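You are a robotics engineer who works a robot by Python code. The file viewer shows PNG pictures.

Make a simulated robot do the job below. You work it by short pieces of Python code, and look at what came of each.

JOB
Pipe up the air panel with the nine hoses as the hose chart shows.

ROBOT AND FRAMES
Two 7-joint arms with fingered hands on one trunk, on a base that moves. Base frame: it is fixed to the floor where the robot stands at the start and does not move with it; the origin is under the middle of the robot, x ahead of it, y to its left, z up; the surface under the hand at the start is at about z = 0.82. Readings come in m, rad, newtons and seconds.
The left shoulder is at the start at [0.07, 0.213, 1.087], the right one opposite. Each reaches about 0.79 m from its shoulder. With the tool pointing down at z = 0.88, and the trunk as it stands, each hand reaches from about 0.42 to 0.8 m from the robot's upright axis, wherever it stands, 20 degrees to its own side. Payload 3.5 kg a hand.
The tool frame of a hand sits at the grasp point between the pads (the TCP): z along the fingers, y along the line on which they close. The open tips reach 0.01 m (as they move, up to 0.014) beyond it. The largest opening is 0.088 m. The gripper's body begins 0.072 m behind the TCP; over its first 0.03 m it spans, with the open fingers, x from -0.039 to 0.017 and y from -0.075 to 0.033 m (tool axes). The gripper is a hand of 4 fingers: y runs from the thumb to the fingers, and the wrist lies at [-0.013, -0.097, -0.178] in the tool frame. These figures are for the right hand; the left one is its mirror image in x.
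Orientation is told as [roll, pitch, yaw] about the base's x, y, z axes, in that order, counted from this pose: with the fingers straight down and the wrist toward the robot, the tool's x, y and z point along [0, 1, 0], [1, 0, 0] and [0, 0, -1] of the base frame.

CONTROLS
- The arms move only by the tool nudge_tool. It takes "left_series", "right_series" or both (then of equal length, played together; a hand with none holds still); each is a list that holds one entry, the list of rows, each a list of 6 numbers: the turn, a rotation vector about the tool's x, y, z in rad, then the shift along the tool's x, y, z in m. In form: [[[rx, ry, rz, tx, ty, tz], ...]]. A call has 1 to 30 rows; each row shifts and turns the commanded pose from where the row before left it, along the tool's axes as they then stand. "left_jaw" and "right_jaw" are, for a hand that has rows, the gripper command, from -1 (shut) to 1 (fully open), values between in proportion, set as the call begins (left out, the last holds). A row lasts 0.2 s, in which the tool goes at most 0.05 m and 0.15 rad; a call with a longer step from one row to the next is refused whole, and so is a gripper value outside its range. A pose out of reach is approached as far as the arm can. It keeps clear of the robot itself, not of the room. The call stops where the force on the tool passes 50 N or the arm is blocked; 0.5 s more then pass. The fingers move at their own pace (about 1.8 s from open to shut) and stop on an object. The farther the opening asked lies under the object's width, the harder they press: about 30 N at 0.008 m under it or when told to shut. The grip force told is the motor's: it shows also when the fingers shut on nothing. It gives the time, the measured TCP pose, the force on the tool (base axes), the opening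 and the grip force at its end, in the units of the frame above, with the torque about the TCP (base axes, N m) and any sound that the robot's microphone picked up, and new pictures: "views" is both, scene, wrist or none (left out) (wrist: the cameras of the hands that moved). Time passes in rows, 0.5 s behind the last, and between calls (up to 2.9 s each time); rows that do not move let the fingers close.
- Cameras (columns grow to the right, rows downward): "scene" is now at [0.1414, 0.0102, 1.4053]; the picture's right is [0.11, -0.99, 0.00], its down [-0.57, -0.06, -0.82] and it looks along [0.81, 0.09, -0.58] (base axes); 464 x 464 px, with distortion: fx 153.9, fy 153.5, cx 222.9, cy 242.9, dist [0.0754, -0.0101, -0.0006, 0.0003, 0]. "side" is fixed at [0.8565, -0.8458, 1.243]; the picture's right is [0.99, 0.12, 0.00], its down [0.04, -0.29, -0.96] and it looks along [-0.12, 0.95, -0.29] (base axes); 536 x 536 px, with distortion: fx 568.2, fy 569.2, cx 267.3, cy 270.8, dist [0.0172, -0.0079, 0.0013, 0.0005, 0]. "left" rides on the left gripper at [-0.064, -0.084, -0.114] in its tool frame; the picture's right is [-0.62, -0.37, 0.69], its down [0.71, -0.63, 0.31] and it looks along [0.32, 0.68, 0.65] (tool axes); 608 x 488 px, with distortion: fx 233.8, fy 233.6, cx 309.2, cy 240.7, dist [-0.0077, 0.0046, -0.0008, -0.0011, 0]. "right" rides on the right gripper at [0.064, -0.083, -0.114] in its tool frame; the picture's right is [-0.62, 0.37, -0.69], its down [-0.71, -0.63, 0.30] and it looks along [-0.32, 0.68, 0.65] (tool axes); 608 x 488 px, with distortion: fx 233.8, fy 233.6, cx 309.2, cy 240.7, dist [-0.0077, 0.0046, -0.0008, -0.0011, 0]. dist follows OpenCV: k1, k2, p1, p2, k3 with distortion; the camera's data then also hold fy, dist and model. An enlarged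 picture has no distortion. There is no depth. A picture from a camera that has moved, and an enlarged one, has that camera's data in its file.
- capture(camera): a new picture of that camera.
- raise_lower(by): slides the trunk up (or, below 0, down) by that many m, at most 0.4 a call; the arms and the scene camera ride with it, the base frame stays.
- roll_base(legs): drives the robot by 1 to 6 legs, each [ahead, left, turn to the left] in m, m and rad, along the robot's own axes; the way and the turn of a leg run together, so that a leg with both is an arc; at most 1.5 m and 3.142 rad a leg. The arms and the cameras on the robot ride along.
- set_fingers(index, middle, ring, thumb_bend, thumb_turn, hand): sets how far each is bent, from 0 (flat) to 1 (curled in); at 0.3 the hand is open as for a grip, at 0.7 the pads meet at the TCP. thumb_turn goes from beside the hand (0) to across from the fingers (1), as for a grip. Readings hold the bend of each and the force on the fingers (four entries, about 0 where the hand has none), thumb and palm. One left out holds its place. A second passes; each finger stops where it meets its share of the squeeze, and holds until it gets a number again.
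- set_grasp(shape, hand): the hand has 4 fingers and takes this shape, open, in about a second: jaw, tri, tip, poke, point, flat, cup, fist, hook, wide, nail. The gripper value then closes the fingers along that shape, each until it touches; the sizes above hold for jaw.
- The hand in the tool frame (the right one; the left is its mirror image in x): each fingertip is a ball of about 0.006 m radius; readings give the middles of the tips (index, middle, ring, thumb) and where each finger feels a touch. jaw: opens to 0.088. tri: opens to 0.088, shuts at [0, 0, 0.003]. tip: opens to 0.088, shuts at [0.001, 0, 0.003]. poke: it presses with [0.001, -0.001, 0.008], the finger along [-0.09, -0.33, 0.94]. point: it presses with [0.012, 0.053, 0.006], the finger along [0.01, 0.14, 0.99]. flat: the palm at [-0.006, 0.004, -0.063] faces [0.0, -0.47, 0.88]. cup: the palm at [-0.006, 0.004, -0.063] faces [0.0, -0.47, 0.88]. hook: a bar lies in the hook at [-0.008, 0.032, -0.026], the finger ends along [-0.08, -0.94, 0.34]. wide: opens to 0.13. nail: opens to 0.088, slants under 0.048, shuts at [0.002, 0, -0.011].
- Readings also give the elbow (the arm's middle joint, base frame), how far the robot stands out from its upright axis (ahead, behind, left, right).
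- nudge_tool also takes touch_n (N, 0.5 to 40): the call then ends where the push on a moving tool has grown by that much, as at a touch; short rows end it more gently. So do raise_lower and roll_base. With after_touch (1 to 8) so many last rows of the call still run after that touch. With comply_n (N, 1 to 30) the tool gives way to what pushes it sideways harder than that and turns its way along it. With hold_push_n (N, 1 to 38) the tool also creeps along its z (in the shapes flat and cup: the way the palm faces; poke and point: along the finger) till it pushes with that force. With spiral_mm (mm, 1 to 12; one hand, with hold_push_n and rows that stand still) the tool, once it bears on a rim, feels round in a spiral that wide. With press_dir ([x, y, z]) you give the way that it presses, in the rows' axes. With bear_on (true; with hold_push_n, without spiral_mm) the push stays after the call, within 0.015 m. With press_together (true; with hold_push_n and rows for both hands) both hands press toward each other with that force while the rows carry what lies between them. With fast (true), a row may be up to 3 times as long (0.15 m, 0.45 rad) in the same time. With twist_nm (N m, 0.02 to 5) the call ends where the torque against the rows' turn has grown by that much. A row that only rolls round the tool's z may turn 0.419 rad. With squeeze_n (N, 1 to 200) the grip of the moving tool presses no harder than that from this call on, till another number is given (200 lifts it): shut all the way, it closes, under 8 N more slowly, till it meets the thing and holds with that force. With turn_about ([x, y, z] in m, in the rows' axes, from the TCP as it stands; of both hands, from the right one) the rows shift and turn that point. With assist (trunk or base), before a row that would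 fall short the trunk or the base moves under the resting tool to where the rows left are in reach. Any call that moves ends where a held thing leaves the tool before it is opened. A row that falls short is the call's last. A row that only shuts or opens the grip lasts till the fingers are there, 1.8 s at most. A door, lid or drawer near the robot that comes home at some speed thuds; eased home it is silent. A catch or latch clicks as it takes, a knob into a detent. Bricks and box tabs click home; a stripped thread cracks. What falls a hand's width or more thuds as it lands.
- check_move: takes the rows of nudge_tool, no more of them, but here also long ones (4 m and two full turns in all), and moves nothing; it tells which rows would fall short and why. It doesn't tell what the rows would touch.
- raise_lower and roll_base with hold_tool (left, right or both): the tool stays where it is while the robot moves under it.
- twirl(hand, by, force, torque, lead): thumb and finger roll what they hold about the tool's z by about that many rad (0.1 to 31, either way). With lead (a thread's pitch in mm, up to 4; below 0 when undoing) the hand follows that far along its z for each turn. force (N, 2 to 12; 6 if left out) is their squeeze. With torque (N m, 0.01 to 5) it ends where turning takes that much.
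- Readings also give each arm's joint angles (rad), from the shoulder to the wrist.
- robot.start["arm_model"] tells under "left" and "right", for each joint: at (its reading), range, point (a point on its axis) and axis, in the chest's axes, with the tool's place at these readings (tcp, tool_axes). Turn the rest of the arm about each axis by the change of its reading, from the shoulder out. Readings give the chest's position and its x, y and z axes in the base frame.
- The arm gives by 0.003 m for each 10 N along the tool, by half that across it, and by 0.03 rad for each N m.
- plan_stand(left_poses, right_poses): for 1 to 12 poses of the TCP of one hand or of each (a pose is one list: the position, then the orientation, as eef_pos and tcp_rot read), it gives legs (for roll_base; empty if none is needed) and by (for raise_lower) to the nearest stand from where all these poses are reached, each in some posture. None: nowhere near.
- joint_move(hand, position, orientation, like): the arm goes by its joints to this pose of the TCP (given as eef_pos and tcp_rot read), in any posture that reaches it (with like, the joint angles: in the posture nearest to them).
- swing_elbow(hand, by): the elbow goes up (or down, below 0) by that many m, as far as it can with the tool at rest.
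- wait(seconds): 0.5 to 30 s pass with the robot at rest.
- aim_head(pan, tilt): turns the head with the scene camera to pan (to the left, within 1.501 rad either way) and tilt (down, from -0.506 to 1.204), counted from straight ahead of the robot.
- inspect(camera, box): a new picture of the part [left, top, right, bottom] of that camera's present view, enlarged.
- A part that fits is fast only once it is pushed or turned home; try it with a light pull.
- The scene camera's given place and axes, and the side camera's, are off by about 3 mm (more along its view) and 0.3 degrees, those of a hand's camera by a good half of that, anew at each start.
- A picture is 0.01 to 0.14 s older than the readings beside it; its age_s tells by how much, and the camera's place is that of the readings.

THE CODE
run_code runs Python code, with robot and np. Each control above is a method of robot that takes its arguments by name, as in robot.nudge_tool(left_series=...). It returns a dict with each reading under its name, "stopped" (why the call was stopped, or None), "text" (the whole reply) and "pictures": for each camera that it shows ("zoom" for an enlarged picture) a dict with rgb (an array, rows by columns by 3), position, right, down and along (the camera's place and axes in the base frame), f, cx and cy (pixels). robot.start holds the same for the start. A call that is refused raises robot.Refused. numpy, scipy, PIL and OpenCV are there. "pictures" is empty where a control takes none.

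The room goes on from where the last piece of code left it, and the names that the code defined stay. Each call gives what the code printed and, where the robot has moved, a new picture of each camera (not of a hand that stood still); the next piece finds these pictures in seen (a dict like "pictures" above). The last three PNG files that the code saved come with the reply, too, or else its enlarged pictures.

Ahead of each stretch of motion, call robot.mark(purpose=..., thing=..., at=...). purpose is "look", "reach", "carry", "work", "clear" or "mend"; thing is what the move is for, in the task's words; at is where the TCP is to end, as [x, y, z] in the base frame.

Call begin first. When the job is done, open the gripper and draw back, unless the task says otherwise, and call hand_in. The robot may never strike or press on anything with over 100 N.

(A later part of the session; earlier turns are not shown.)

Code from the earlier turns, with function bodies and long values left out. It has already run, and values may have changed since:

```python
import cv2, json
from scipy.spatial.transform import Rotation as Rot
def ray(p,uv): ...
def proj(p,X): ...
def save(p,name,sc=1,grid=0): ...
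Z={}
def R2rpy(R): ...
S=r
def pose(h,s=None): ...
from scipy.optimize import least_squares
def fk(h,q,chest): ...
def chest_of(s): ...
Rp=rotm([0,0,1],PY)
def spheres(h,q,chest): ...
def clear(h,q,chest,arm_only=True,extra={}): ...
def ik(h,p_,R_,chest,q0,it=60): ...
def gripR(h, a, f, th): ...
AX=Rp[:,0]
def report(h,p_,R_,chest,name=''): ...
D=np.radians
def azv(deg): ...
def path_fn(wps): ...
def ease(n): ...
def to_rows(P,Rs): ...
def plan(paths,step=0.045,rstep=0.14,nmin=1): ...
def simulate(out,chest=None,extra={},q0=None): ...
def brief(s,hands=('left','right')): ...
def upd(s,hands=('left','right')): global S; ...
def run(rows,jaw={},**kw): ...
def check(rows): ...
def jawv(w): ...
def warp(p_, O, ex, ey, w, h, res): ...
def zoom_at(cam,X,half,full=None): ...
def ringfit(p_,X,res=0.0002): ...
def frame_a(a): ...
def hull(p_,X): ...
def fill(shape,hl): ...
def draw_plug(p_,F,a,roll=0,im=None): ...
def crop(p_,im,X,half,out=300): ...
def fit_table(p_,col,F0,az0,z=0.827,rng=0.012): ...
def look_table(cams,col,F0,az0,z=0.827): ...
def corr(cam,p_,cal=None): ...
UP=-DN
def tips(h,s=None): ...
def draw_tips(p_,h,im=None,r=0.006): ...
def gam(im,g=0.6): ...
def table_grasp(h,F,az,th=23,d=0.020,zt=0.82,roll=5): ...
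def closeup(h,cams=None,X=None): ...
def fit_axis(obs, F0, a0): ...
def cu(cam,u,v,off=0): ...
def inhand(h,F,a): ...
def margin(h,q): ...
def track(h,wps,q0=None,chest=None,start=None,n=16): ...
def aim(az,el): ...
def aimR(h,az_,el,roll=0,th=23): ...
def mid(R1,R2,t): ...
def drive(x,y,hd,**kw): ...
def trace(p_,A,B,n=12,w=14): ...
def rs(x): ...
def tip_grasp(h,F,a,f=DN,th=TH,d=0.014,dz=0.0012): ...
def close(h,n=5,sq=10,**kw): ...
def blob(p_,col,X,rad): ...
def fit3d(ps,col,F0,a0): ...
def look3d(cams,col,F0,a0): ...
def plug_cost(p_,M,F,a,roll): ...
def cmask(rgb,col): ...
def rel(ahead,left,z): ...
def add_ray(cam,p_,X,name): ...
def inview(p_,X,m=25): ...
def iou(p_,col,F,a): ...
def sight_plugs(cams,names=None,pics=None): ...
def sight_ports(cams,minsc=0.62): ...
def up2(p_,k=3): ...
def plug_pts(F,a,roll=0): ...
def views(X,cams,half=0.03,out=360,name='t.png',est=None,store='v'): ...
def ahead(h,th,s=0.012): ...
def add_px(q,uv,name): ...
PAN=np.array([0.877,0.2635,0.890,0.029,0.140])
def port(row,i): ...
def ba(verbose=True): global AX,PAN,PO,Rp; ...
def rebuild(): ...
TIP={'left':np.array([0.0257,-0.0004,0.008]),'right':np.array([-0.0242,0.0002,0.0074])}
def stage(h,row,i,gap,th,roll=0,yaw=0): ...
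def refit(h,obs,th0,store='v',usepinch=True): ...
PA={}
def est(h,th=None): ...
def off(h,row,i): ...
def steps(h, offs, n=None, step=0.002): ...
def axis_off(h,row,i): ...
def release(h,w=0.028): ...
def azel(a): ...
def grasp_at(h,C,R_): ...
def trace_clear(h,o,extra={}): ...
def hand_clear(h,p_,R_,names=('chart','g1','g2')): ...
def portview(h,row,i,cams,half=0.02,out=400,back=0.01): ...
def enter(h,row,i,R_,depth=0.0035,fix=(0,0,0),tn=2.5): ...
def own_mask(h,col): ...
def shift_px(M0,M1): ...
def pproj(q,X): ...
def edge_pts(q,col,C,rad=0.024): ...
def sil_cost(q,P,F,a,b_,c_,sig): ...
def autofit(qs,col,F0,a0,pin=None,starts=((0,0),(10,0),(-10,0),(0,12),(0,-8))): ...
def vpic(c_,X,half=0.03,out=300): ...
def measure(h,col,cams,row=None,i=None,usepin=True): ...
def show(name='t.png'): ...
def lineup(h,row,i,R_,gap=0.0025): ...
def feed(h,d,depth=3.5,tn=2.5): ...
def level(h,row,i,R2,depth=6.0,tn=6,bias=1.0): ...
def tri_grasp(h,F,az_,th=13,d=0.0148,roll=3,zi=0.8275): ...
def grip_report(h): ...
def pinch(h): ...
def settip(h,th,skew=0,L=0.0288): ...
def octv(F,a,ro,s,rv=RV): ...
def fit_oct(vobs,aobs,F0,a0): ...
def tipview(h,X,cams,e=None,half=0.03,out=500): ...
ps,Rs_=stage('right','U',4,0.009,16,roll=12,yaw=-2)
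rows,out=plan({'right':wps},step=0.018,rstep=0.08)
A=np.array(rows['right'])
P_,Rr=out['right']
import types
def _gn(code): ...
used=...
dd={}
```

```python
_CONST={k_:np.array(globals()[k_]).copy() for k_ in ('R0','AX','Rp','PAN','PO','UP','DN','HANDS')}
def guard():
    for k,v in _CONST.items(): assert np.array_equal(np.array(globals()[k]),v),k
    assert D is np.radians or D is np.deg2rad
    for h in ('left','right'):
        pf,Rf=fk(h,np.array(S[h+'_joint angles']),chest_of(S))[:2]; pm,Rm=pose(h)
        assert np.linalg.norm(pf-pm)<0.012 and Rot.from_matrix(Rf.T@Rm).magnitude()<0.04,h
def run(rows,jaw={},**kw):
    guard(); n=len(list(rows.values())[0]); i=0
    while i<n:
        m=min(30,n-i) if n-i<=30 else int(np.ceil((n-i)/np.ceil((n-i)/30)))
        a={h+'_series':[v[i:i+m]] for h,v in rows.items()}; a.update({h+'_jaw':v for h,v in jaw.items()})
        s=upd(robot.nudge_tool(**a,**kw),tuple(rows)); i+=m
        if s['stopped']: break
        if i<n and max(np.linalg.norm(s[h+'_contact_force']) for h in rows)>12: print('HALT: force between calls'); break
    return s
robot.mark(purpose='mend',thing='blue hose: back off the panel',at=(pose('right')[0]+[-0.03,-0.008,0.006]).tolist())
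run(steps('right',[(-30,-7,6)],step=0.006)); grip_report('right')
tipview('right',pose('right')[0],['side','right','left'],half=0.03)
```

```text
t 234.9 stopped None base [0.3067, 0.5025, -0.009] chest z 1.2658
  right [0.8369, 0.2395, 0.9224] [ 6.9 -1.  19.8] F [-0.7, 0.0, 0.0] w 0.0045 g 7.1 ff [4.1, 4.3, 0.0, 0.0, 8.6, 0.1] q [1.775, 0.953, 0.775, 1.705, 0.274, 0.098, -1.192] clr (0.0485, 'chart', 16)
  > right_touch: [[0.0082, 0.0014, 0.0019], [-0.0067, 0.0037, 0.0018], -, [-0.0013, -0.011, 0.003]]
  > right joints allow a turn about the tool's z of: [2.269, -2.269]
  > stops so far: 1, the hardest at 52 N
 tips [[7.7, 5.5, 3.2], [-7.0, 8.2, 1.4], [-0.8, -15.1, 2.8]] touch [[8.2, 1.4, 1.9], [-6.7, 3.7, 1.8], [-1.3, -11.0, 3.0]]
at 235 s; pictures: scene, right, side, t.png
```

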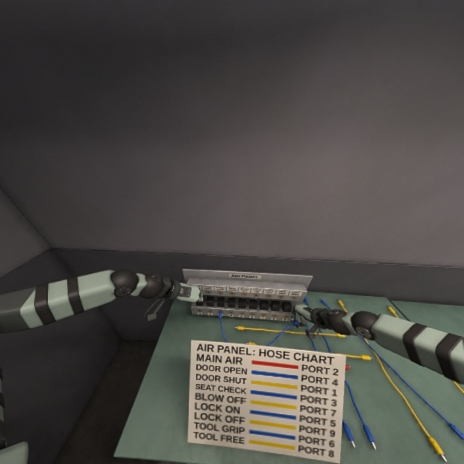

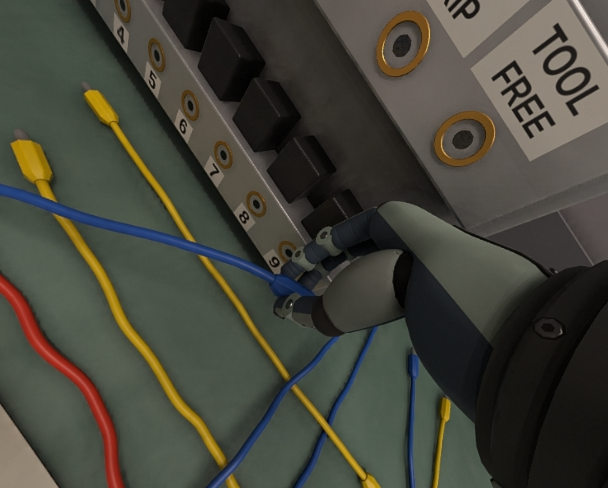

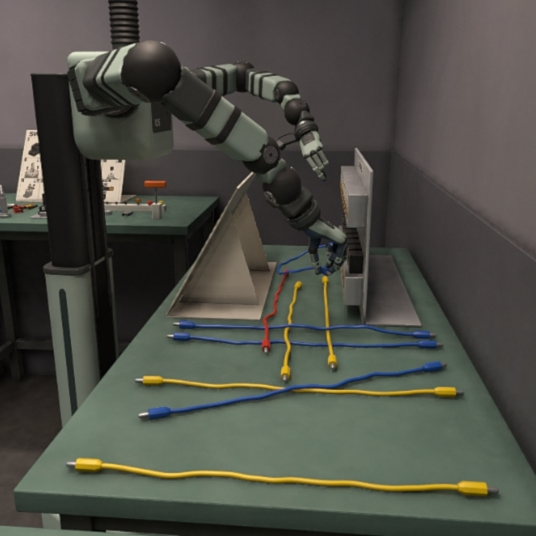

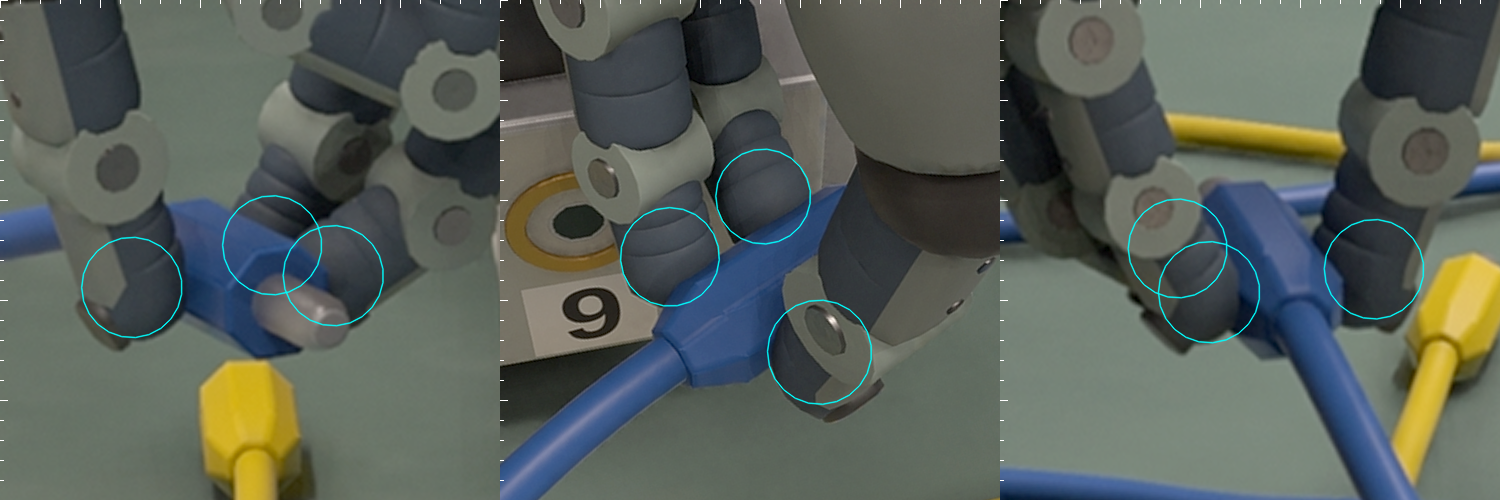

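```python
def showplan(out,k=4):
    for h,(P,Rs) in out.items():
        for j in list(range(0,len(P)-1,k))+[len(P)-1]: print('  ',h,j,P[j].round(4),np.degrees(R2rpy(Rs[j])).round(1))
def minclear(h,o,extra={}):
    q=np.array(S[h+'_joint angles']); L=[]; em=0
    for p_,R_ in zip(*o): q,e=ik(h,p_,R_,chest_of(S),q); em=max(em,e); L.append(clear(h,q,chest_of(S),False,extra)[0])
    return min(L[1:]),em
def go(paths,jaw={},step=0.02,rstep=0.09,need=0.004,nmin=1,extra={},**kw):
    guard(); rows,out=plan(paths,step=step,rstep=rstep,nmin=nmin)
    for h in out:
        c,e=minclear(h,out[h],extra)
        if c<need or e>0.002: trace_clear(h,out[h],extra); raise RuntimeError('not moved: %s clear %.4f err %.4f'%(h,c,e))
    s=run(rows,jaw,**kw)
    for h in out: print('  off plan mm',((pose(h)[0]-out[h][0][-1])*1000).round(1),'deg %.1f'%np.degrees(Rot.from_matrix(pose(h)[1].T@out[h][1][-1]).magnitude()))
    return s
settip('right',5,skew=9,L=0.029)
ps,Rs_=stage('right','U',4,0.009,15,roll=12,yaw=-6)
wps=[(np.array([0.812,0.31,0.98]),aimR('right',-28,0,10,8)),(ps-AX*0.007+np.array([0,-0.04,-0.002]),aimR('right',-6,0,12,14)),(ps,Rs_)]
rows,out=plan({'right':wps},step=0.018,rstep=0.08)
simulate(out); trace_clear('right',out['right']); showplan(out)
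```

```text
sim right n 33 err 0.0002 clear (-0.005, 'sol', 29) limit margin 0.64 q [ 1.87  0.46  0.93  1.72  0.13 -0.13 -1.76]
 arm-arm 0.054
right -5so29 -4so29 -1so29 3so29 2up23 1up23 2up23 4up23 7up23 9up23 11up23 14up23 15ch19 13ch19 11ch19 10ch19 8ch19 8ch19 7ch19 6ch19 6ch19 7ch19 9ch19 11ch19 15ch19 18ch19 23ch19 25up25 24up25 23up25 21up25 18up25 16up25 15up25
   right 0 [0.8369 0.2395 0.9224] [ 6.9 -1.  19.8]
   right 4 [0.8291 0.2424 0.9314] [ 4.8 -3.3 27. ]
   right 8 [0.8209 0.2542 0.9442] [ 1.6 -6.  36.8]
   right 12 [0.8153 0.273  0.958 ] [-2.  -8.1 46.7]
   right 16 [0.8124 0.2969 0.9725] [-5.9 -9.5 56.9]
   right 20 [0.8123 0.3283 0.9888] [ -9.  -10.5  65.9]
   right 24 [0.8147 0.3863 1.0094] [-11.1 -11.3  73.6]
   right 28 [0.8189 0.4537 1.0253] [-13.3 -11.9  81.5]
   right 32 [0.8266 0.509  1.0296] [-14.9 -12.   85.5]
   right 33 [0.8276 0.5139 1.0297] [-15.  -12.   85.8]
at 235 s; pictures: none, as the robot has not moved
```

```python
wps=[(np.array([0.815,0.25,0.937]),aimR('right',-55,0,4,3)),(np.array([0.816,0.32,0.99]),aimR('right',-22,0,12,8)),(ps-AX*0.007+np.array([0,-0.04,-0.002]),aimR('right',-6,0,12,13)),(ps,Rs_)]
rows,out=plan({'right':wps},step=0.018,rstep=0.08)
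trace_clear('right',out['right'])
c_,e_=minclear('right',(out['right'][0][3:],out['right'][1][3:])); print(c_,e_)
if c_>0.005:
    robot.mark(purpose='carry',thing='blue hose to SEAT CHECK',at=ps.tolist())
    go({'right':wps},step=0.018,rstep=0.08,need=-0.006); grip_report('right')
    portview('right','U',4,['side','right','left'],half=0.03,out=500,back=0.018)
```

```text
right -5so29 -3so29 0so29 6so29 8up23 9up23 11up23 13up23 14up23 15up23 16up23 16up23 17ch19 15ch19 14ch19 12ch19 12ch19 11ch19 11ch19 11ch19 12ch19 12ch19 14ch19 15ch19 18ch19 20ch19 24ch19 24up25 24up25 23up25 22up25 21up25 18up25 16up25 15up25
0.0077 0.00019124563275269954
t 238.8 stopped None base [0.3068, 0.5024, -0.009] chest z 1.2697
  right [0.8158, 0.2947, 0.9756] [ -6.1 -10.3  59.1] F [0.0, 0.2, -0.2] w 0.0042 g 6.7 ff [4.7, 3.9, 0.0, 0.0, 8.8, 0.1] q [1.894, 0.997, 0.737, 1.833, 0.155, -0.133, -1.796] clr (0.0506, 'chart', 16)
  > right_touch: [[0.0081, 0.0019, 0.0046], [-0.0078, 0.0017, 0.002], -, [0.0, -0.0126, 0.0038]]
  > right joints allow a turn about the tool's z of: [5.236, -2.618]
  > stops so far: 1, the hardest at 52 N
t 243.3 stopped None base [0.3068, 0.5024, -0.009] chest z 1.275
  right [0.8277, 0.5144, 1.0297] [-15.  -12.2  85.7] F [0.5, 0.6, 0.7] w 0.0047 g 7.0 ff [5.0, 4.6, 0.0, 0.1, 9.7, 0.0] q [1.857, 0.459, 0.909, 1.719, 0.108, -0.119, -1.77] clr (0.0969, 'plate', 16)
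  > right_touch: [[0.0064, 0.0004, 0.0034], [-0.0092, 0.0029, 0.0022], -, [-0.0013, -0.0122, 0.0045]]
  > right joints allow a turn about the tool's z of: [2.793, -1.92]
  > stops so far: 1, the hardest at 52 N
  off plan mm [0.1 0.5 0. ] deg 0.2
 tips [[6.6, 3.7, 3.0], [-7.9, 6.4, 1.1], [-2.5, -15.7, 3.9]] touch [[6.4, 0.4, 3.4], [-9.2, 2.9, 2.2], [-1.3, -12.2, 4.5]]
at 245 s; pictures: scene, right, side, t.png
```

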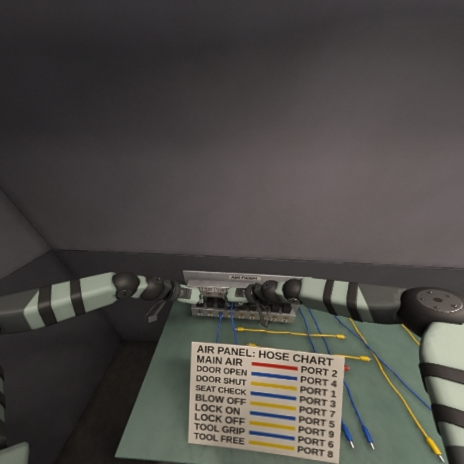

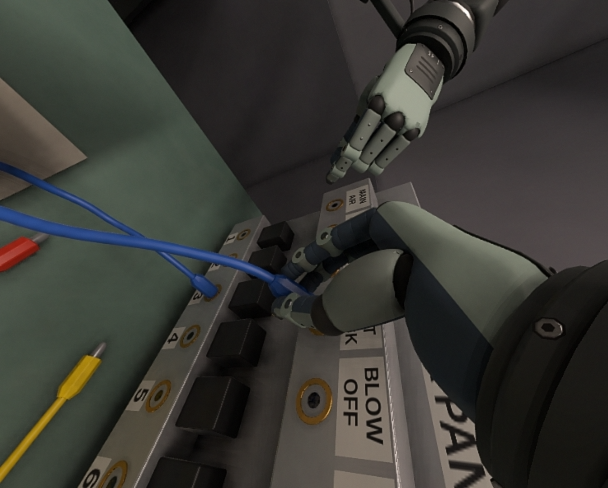

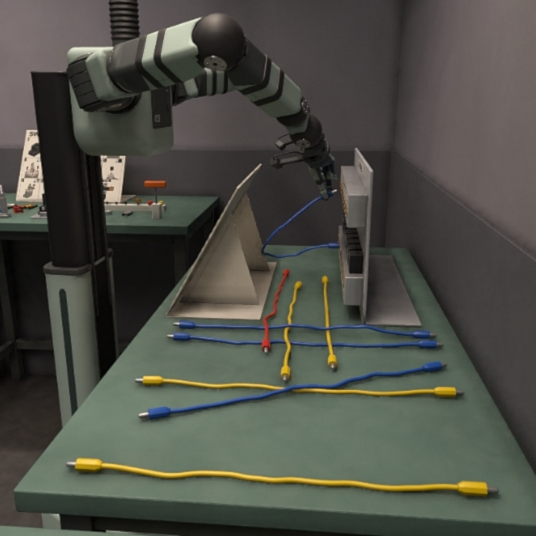

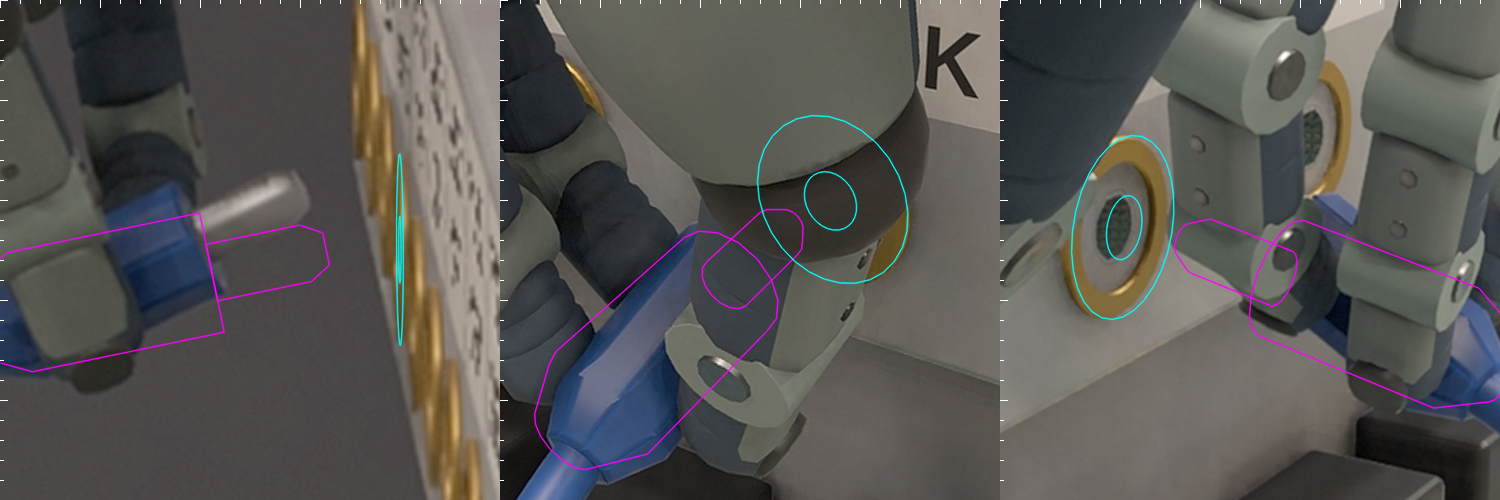

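```python
RINGS={}
def rings(cam,row,i,span=2,minsc=0.6):
    key=(cam,S['time'],row,i)
    if key in RINGS: return RINGS[key]
    fu=robot.capture(camera=cam)['pictures'][cam]; L=[]
    for r_ in 'UL':
        for j in range(max(1,i-span),min(9,i+span)+1):
            X0=port(r_,j); v=X0-fu['position']; dist=np.linalg.norm(v); v/=dist
            if not inview(fu,X0,12) or v@AX<0.2: continue
            z_=corr(cam,zoom_at(cam,X0,max(45,fu['f']*0.024/dist),fu)); X,sc_,im=ringfit(z_,X0)
            if sc_>minsc and np.abs(X-X0).max()<0.0075:
                w=(X-z_['position']); L.append((r_+str(j),X0,np.array(z_['position']),w/np.linalg.norm(w),(X-X0)*1000,sc_))
    print(' rings',cam,' '.join('%s(%.1f,%.1f|%.2f)'%(l[0],l[4][1],l[4][2],l[5]) for l in L)); RINGS[key]=L; return L
def grip_line(h):
    # centre of the grip and the plug's skew, in the tool frame, from the touch points (tips where a touch is missing)
    T=np.array(S[h+'_fingertips']); t=S.get(h+'_touch') or [None]*4; C=[]
    for k,sg in ((0,-1),(1,-1),(3,1)):
        c=T[k]+[0,sg*0.004,0]
        if t[k] is not None and np.linalg.norm(np.array(t[k])-T[k])<0.0075: c=(c+np.array(t[k]))/2
        C.append(c)
    if S[h+'_shape']=='tip': return (C[0]+C[2])/2,None
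    return ((C[0]+C[1])/2+C[2])/2,np.arctan2(C[1][1]-C[0][1],abs(C[1][0]-C[0][0]))
def locate(h,row,i,obs,other=False,draw=True,wp=1.0):
    o='left' if h=='right' else 'right'; cams=[h]+([o] if other or any(c==o for c,_,_ in obs) else []); RG={c:rings(c,row,i) for c in cams}
    F0,a0=est(h); a0,b0,c0=frame_a(a0); p_,R_=pose(h); ct,sk=grip_line(h); P=port(row,i)
    def un(x): a=a0+x[3]*b0+x[4]*c0; return F0+x[:3]/1000,a/np.linalg.norm(a),{h:x[5:8]/1000,o:x[8:11]/1000}
    def res(x):
        F,a,dl=un(x); r_=[]
        for c,L in RG.items():
            for n,X0,o_,v,_,_ in L:
                d=X0-o_-dl[c]; r_+=list((d-(d@v)*v)*1000/(0.3+6*np.linalg.norm(X0-P)))
        for c,uv,s in obs:
            o_,v=ray(Z['v_'+c],uv); o_=o_+dl.get(c,0)
            if s is None: n=np.cross(v,a); r_.append((F-o_)@n/np.linalg.norm(n)*1000/0.5)
            else: d=F+a*s-o_; r_+=list((d-(d@v)*v)*1000/(0.4 if s>=0 else 0.6))
        d=p_+R_@ct+dl[h]-F; d=R_.T@(d-(d@a)*a)*1000; r_+=[d[0]/1.2*wp,d[1]/0.5*wp,d[2]/1.2*wp]
        if sk is not None: r_.append(np.degrees(np.arcsin((R_.T@a)[1])-sk)/3*wp)
        return np.r_[r_,x[5:]/1.5,x[:3]/20,x[3:5]]
    r_=least_squares(res,np.zeros(11)); F,a,dl=un(r_.x)
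    Ft,at=inhand(h,F-dl[h],a); TIP[h]=Ft+at*0.014; PA[h]=at; DL[h]=dl[h]
    print('  chi %.1f hand offset'%np.sqrt(2*r_.cost),(dl[h]*1000).round(1),'grip centre behind front %.1f'%((Ft-ct)@at*1000))
    if draw:
        ims=[]
        for c in dict.fromkeys(['side',h]+[c for c,_,_ in obs]):
            q=Z['v_'+c]; sh=dl.get(c,0); im=draw_plug(q,F-sh,a,im=gam(q['rgb'],0.7))
            C=np.array([P-sh+0.004*(np.cos(t)*Rp[:,1]+np.sin(t)*UP) for t in np.linspace(0,2*np.pi,30)]); cv2.polylines(im,[(proj(q,C)*16).astype(np.int32)],True,(0,255,255),1,cv2.LINE_AA,4); ims.append(im)
        save(np.hstack(ims),'t.png')
    return toff(h,row,i)
DL={'left':np.zeros(3),'right':np.zeros(3)}
def toff(h,row,i):
    F,a=est(h); d=Rp.T@(F+DL[h]+a*0.014-port(row,i)); al=Rp.T@a
    print('tip to port (in, left, up) mm',(d*1000).round(1),'plug yaw %.1f pitch %.1f'%(np.degrees(np.arctan2(al[1],al[0])),np.degrees(np.arcsin(al[2])))); return d
d=locate('right','U',4,[('side',(303,191),0.014),('side',(201,243),0),('right',(72,462),-0.0298)])
```

```text
rings right U5(-0.2,-0.2|0.86) L3(-1.4,1.6|0.65) L4(-0.6,0.8|0.80) L5(-0.2,0.8|0.67)
right F_tool [-15.   -3.1   0.6] tip_tool [-28.7  -1.2  -2. ] theta -10.7  skew 8.0
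  chi 1.5 hand offset [-0.2  0.2  0.1] grip centre behind front 14.0
tip to port (in, left, up) mm [-11.5  -2.3   7.4] plug yaw -3.2 pitch 26.6
at 249 s; pictures: t.png
```

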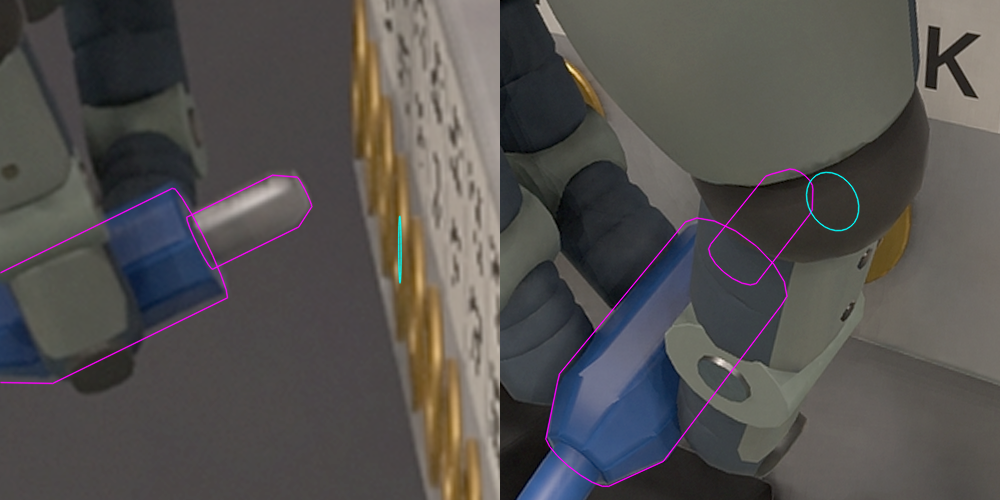

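```python
def tip_pose(h,row,i,t,R_): return port(row,i)+Rp@np.array(t,float)/1000-R_@TIP[h]-DL[h],R_
def sideview(h,row,i,half=0.02,out=500,back=0.008,cams=('side',)):
    im=views(port(row,i)-AX*back,list(cams),half=half,out=out,name=None); F,a=est(h); L=[]
    for k,c in enumerate(cams):
        q=Z['v_'+c]; sh=np.zeros(3) if c==h else DL[h]; t=draw_plug(q,F+sh,a,im=im[:,k*out:(k+1)*out].copy())
        C=np.array([port(row,i)-(DL[h] if c==h else 0)+0.004*(np.cos(t_)*Rp[:,1]+np.sin(t_)*UP) for t_ in np.linspace(0,2*np.pi,30)]); cv2.polylines(t,[(proj(q,C)*16).astype(np.int32)],True,(0,255,255),1,cv2.LINE_AA,4); L.append(t)
    save(np.hstack(L),'t.png')
Rh=aimR('right',np.degrees(PAN[3])-3,0,12,15)
go({'right':[tip_pose('right','U',4,(-2.0,0,-0.4),Rh)]},step=0.004,need=0.002,touch_n=3); toff('right','U',4); grip_report('right')
sideview('right','U',4,cams=('side','right'),back=0.014,half=0.025)
```

```text
t 253.1 stopped None base [0.3068, 0.5024, -0.009] chest z 1.275
  right [0.8362, 0.516, 1.0214] [-15.1 -12.   88.9] F [-0.6, -1.2, 0.2] w 0.0048 g 7.0 ff [5.0, 4.4, 0.1, 0.1, 9.8, 0.0] q [1.831, 0.428, 0.897, 1.632, 0.084, -0.209, -1.815] clr (0.0785, 'plate', 16)
  > right_touch: [[0.0066, 0.0009, 0.0035], [-0.009, 0.0034, 0.0018], -, [0.0002, -0.0119, 0.0038]]
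  > right joints allow a turn about the tool's z of: [2.967, -1.92]
  > stops so far: 1, the hardest at 52 N
  off plan mm [-0.7  0.5 -0.5] deg 0.2
tip to port (in, left, up) mm [-2.7  0.6 -0.9] plug yaw 0.1 pitch 26.7
 tips [[7.4, 4.4, 3.1], [-7.9, 6.4, 1.1], [-0.7, -16.3, 3.5]] touch [[6.6, 0.9, 3.5], [-9.0, 3.4, 1.8], [0.2, -11.9, 3.8]]
at 254 s; pictures: scene, right, side, t.png
```

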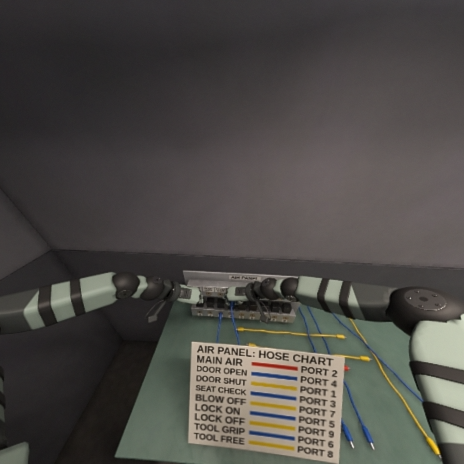

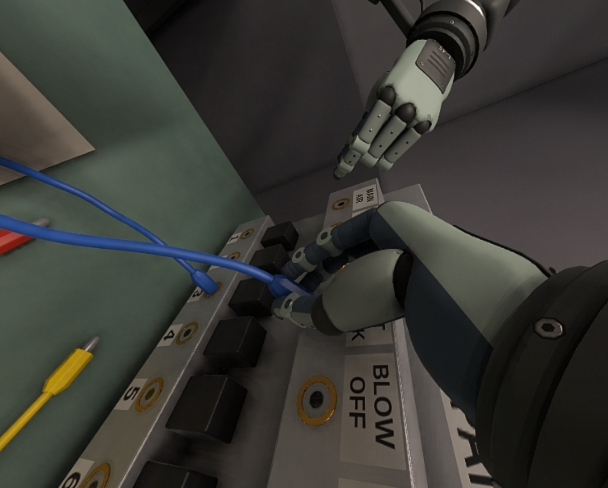

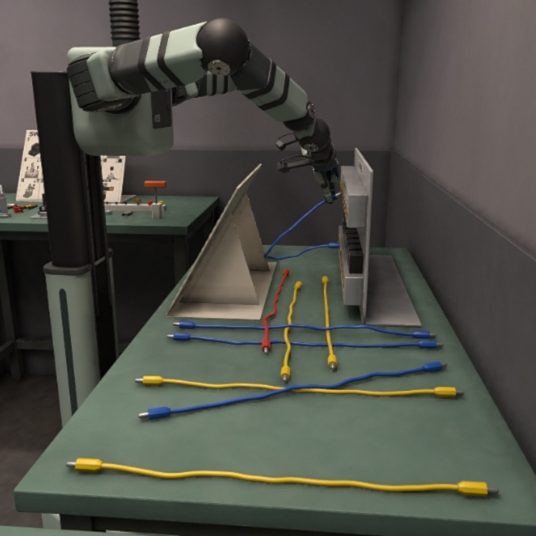

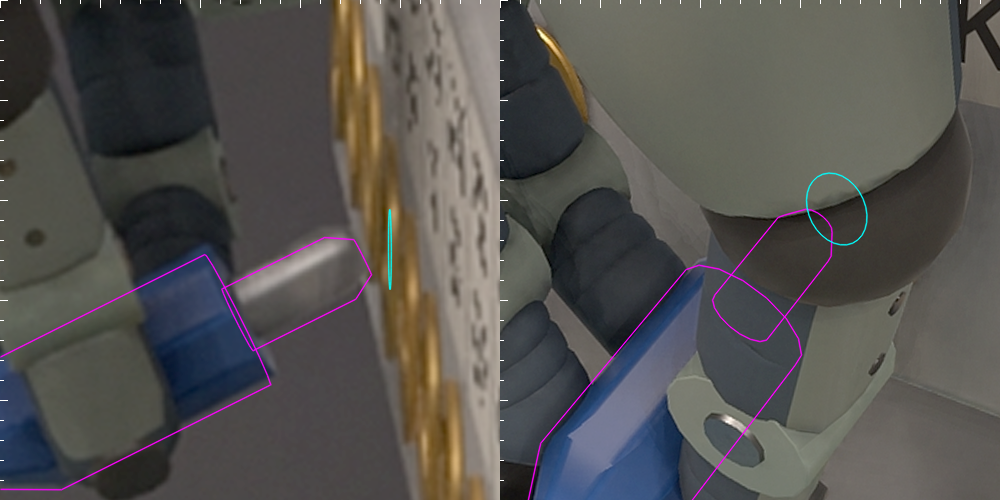

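```python
robot.mark(purpose='work',thing='blue hose into SEAT CHECK',at=(port('U',4)-AX*0.0145).tolist())
run(steps('right',[(2,-0.4,0.1),(4.8,0,1.2)],step=0.0016),touch_n=3); toff('right','U',4); grip_report('right')
sideview('right','U',4,cams=('side','right'),back=0.014,half=0.025)
```

```text
t 255.5 stopped None base [0.3068, 0.5024, -0.009] chest z 1.275
  right [0.8423, 0.5149, 1.0229] [-15.1 -12.   88.9] F [-0.6, 1.5, -0.3] w 0.0048 g 7.5 ff [5.0, 4.9, 0.0, 0.0, 9.4, 0.0] q [1.829, 0.419, 0.897, 1.604, 0.082, -0.232, -1.813] clr (0.074, 'plate', 16)
  > right_touch: [[0.0064, 0.0009, 0.003], [-0.0094, 0.0031, 0.0023], -, [0.0001, -0.012, 0.0041]]
  > right joints allow a turn about the tool's z of: [2.967, -1.92]
  > stops so far: 1, the hardest at 52 N
tip to port (in, left, up) mm [ 3.3 -0.7  0.6] plug yaw 0.1 pitch 26.7
 tips [[7.4, 4.4, 3.1], [-7.9, 7.2, 2.0], [-0.7, -16.3, 3.5]] touch [[6.4, 0.9, 3.0], [-9.4, 3.1, 2.3], [0.1, -12.0, 4.1]]
at 255 s; pictures: scene, right, side, t.png
```

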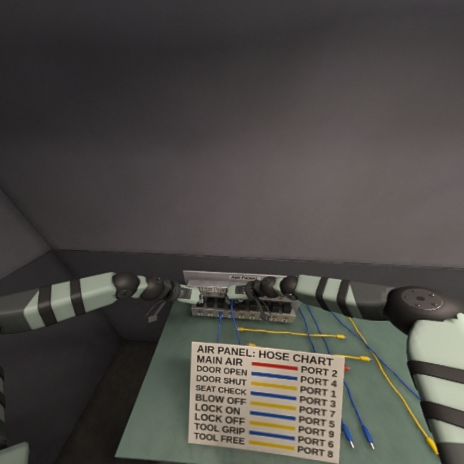

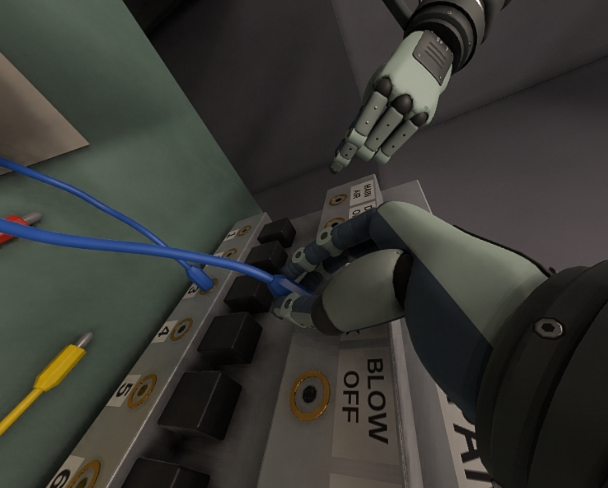

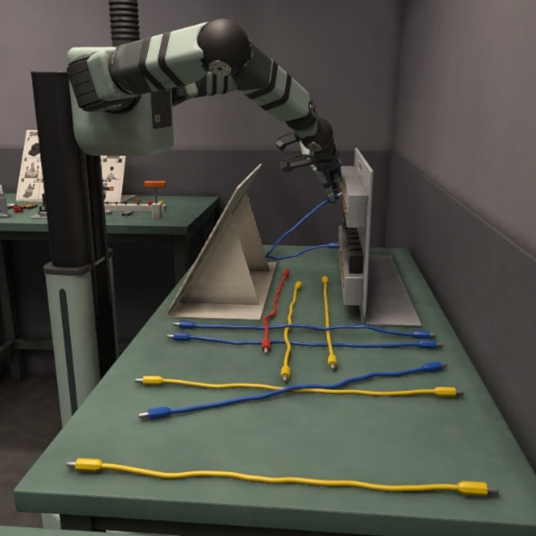

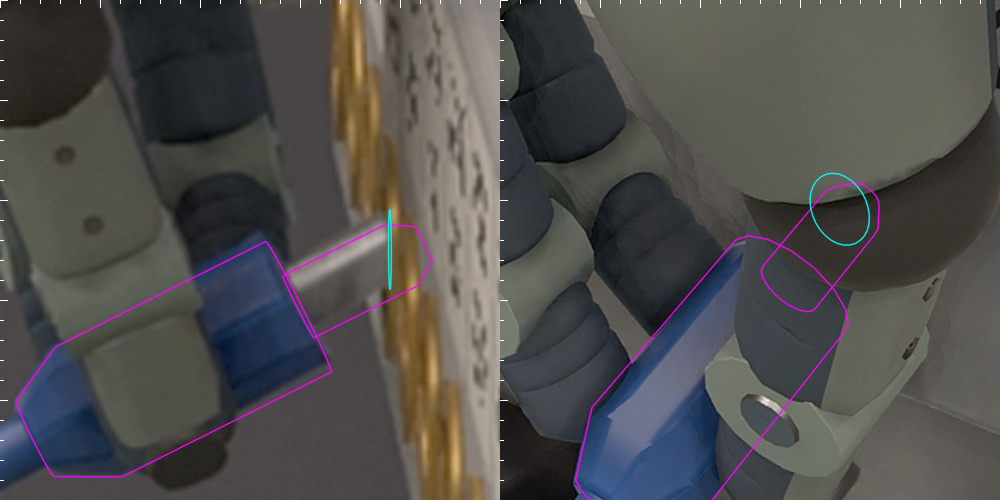

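```python
Rh2=aimR('right',np.degrees(PAN[3])-2,0,12,26)
level('right','U',4,Rh2,depth=6.5,tn=7); toff('right','U',4); grip_report('right')
sideview('right','U',4,cams=('side','right'),back=0.014,half=0.025)
```

```text
t 257.3 stopped None base [0.3068, 0.5024, -0.009] chest z 1.2772
  right [0.8415, 0.5158, 1.0347] [-25.7 -12.1  89.8] F [-4.1, -0.4, -2.0] w 0.0034 g 7.0 ff [5.6, 1.8, 0.1, 0.0, 8.7, 0.0] q [1.847, 0.471, 0.904, 1.752, 0.051, 0.0, -1.941] clr (0.1032, 'chart', 16)
  > right_touch: [[0.0074, 0.0017, 0.0037], [-0.0072, 0.0026, 0.0066], -, [0.0009, -0.0121, 0.0042]]
  > right joints allow a turn about the tool's z of: [2.443, -1.745]
  > stops so far: 1, the hardest at 52 N
tip to port (in, left, up) mm [ 6.3  0.1 -0.3] plug yaw 0.0 pitch 0.0
 tips [[7.4, 4.4, 3.1], [-8.2, 4.4, 1.6], [1.7, -15.9, 3.9]] touch [[7.4, 1.7, 3.7], [-7.2, 2.6, 6.6], [0.9, -12.1, 4.2]]
at 258 s; pictures: scene, right, side, t.png
```

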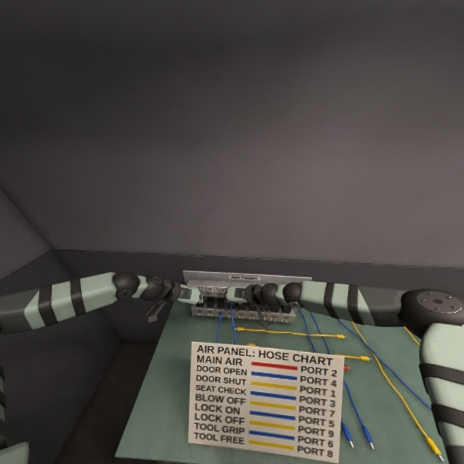

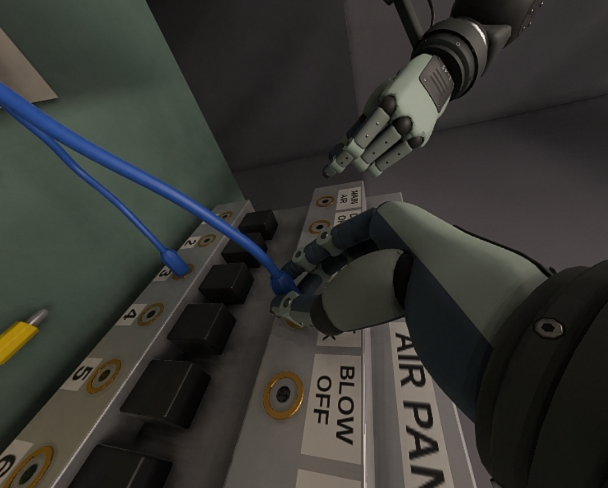

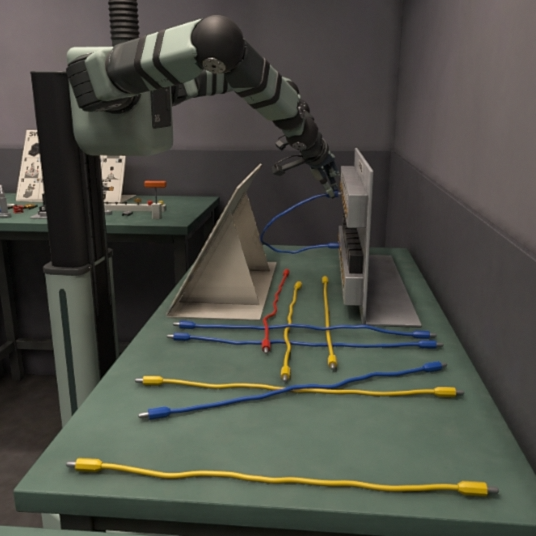

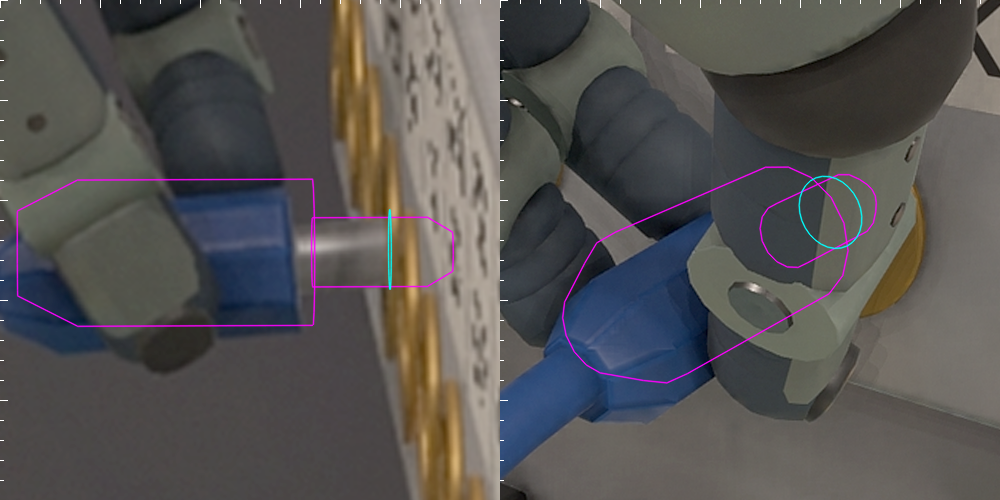

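```python
r_=steps('right',[(3,0,0.8),(11,0,0)],step=0.002); r_['right']=[[0.0]*6]*2+r_['right']
run(r_,{'right':-1},squeeze_n=16,touch_n=20); toff('right','U',4); grip_report('right')
sideview('right','U',4,cams=('side','right'),back=0.014,half=0.025)
```

```text
t 259.9 stopped None base [0.3067, 0.5024, -0.009] chest z 1.2753
  right [0.849, 0.5164, 1.0364] [-25.5 -12.   90. ] F [-14.1, -3.4, -0.9] w 0.0025 g 16.1 ff [8.7, 6.9, 0.0, 0.0, 18.8, 0.1] q [1.841, 0.452, 0.904, 1.698, 0.052, -0.045, -1.93] clr (0.0963, 'plate', 16)
  > right_touch: [[0.0073, 0.0002, 0.0034], [-0.0024, 0.0006, 0.0072], -, [0.0005, -0.0115, 0.004]]
  > right joints allow a turn about the tool's z of: [2.618, -1.745]
  > stops so far: 1, the hardest at 52 N
tip to port (in, left, up) mm [13.8  0.6  1.3] plug yaw 0.2 pitch -0.2
 tips [[7.4, 3.4, 2.7], [-5.8, 4.6, 1.4], [0.2, -15.7, 4.2]] touch [[7.3, 0.2, 3.4], [-2.4, 0.6, 7.2], [0.5, -11.5, 4.0]]
at 260 s; pictures: scene, right, side, t.png
```

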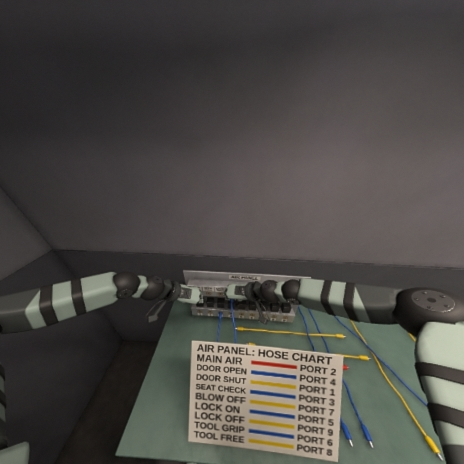

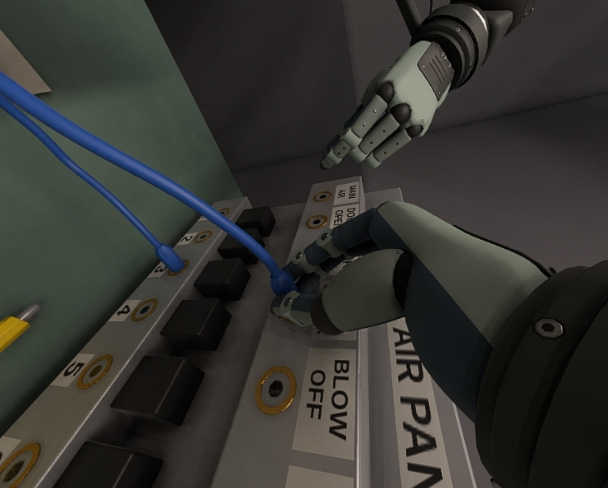

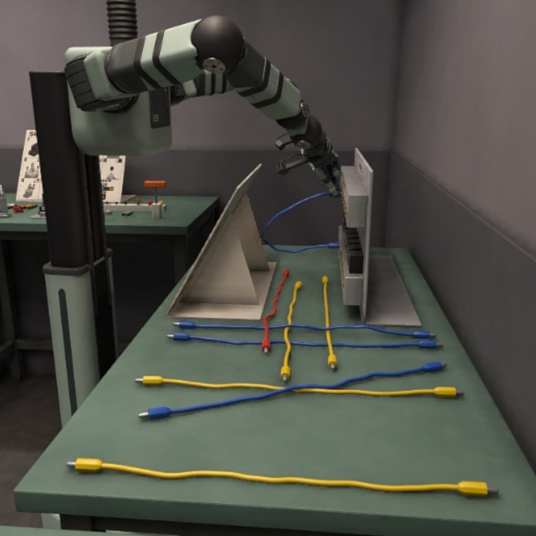

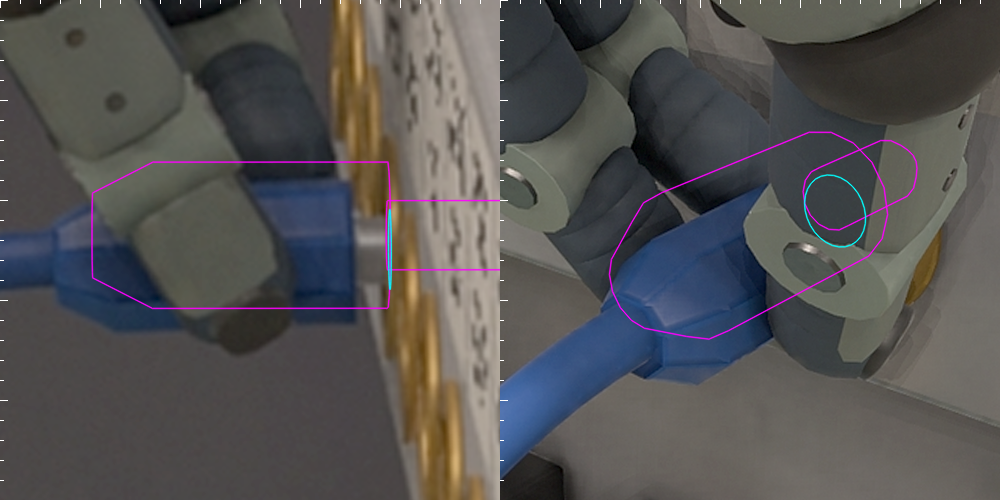

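```python
run(steps('right',[(7,-1,-0.3)],step=0.0015),{'right':-1},squeeze_n=20,touch_n=10); grip_report('right')
sideview('right','U',4,cams=('side','right'),back=0.014,half=0.025)
```

```text
t 261.4 stopped None base [0.3067, 0.5024, -0.009] chest z 1.2762
  right [0.8551, 0.5146, 1.0389] [-26.4 -12.   90.3] F [-17.6, -6.2, 4.3] w 0.0023 g 19.5 ff [9.6, 20.7, 6.5, 0.0, 23.5, 0.1] q [1.84, 0.445, 0.902, 1.674, 0.044, -0.058, -1.939] clr (0.0938, 'plate', 16)
  > right_touch: [[0.0111, 0.002, 0.0023], [-0.0059, 0.0005, 0.0073], [-0.0258, 0.0136, -0.0246], [0.0043, -0.0107, 0.0033]]
  > right joints allow a turn about the tool's z of: [2.618, -1.92]
  > heard: snap
  > stops so far: 1, the hardest at 52 N
 tips [[10.7, 5.3, 3.2], [-6.5, 3.9, 0.8], [4.3, -14.7, 4.4]] touch [[11.1, 2.0, 2.3], [-5.9, 0.5, 7.3], [4.3, -10.7, 3.3]]
at 261 s; pictures: scene, right, side, t.png
```

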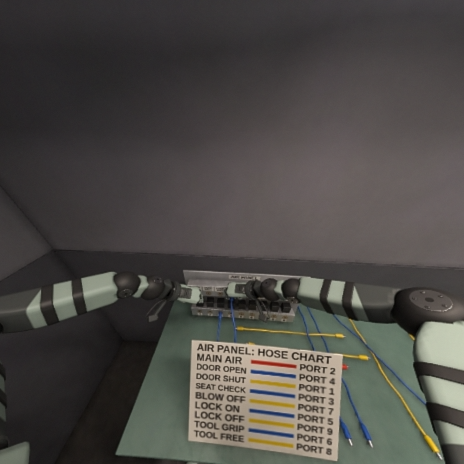

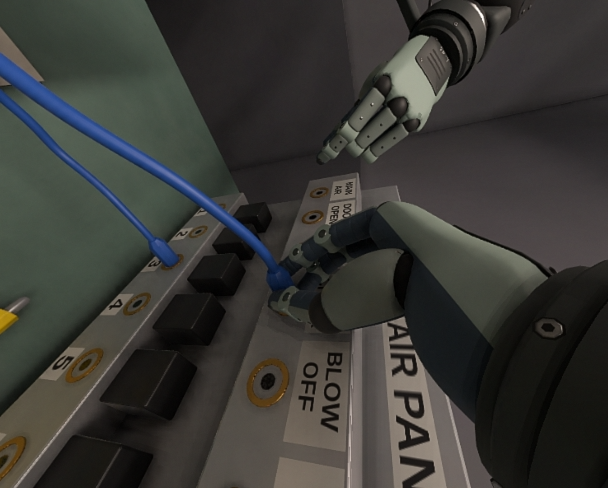

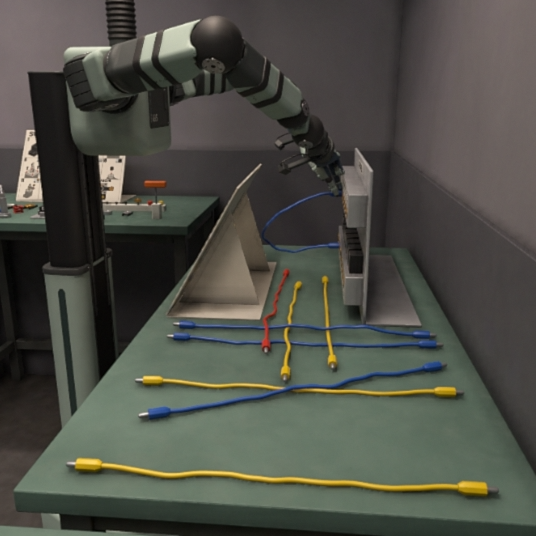

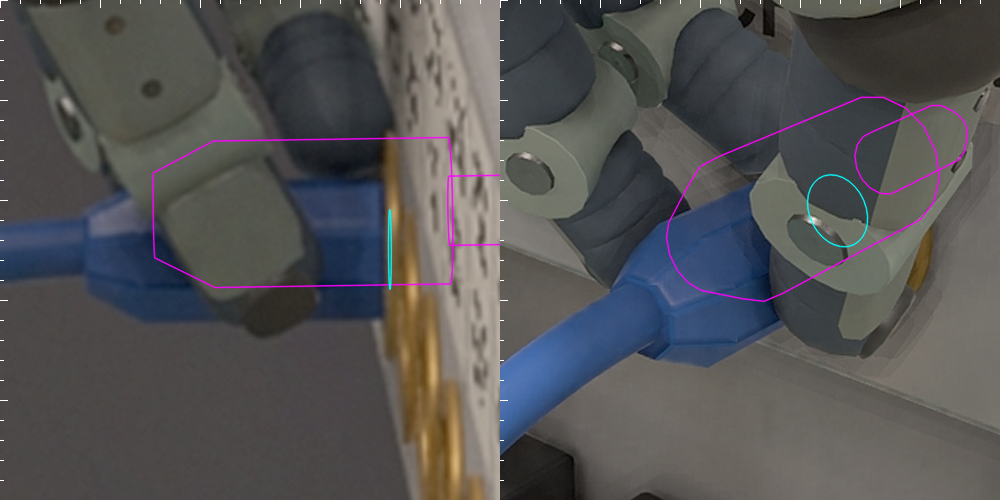

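```python
run(steps('right',[(-15,2,-2)],step=0.003),squeeze_n=14); grip_report('right')
sideview('right','U',4,cams=('side',),back=0.014,half=0.025)
```

```text
t 263.0 stopped None base [0.307, 0.5024, -0.009] chest z 1.2758
  right [0.8515, 0.5149, 1.0367] [-26.6 -12.1  89.6] F [1.3, -3.9, 3.2] w 0.003 g 13.6 ff [6.7, 8.0, 0.0, 0.0, 16.0, 0.0] q [1.852, 0.459, 0.897, 1.726, 0.042, -0.009, -1.936] clr (0.0989, 'plate', 16)
  > right_touch: [[0.0067, 0.0026, 0.0027], [-0.004, 0.0024, 0.0071], -, [0.0021, -0.0108, 0.0045]]
  > right joints allow a turn about the tool's z of: [2.618, -1.745]
  > stops so far: 1, the hardest at 52 N
 tips [[7.1, 6.4, 3.8], [-7.1, 5.0, 1.0], [1.1, -13.7, 4.0]] touch [[6.7, 2.6, 2.7], [-4.0, 2.4, 7.1], [2.1, -10.8, 4.5]]
at 263 s; pictures: scene, side, t.png
```

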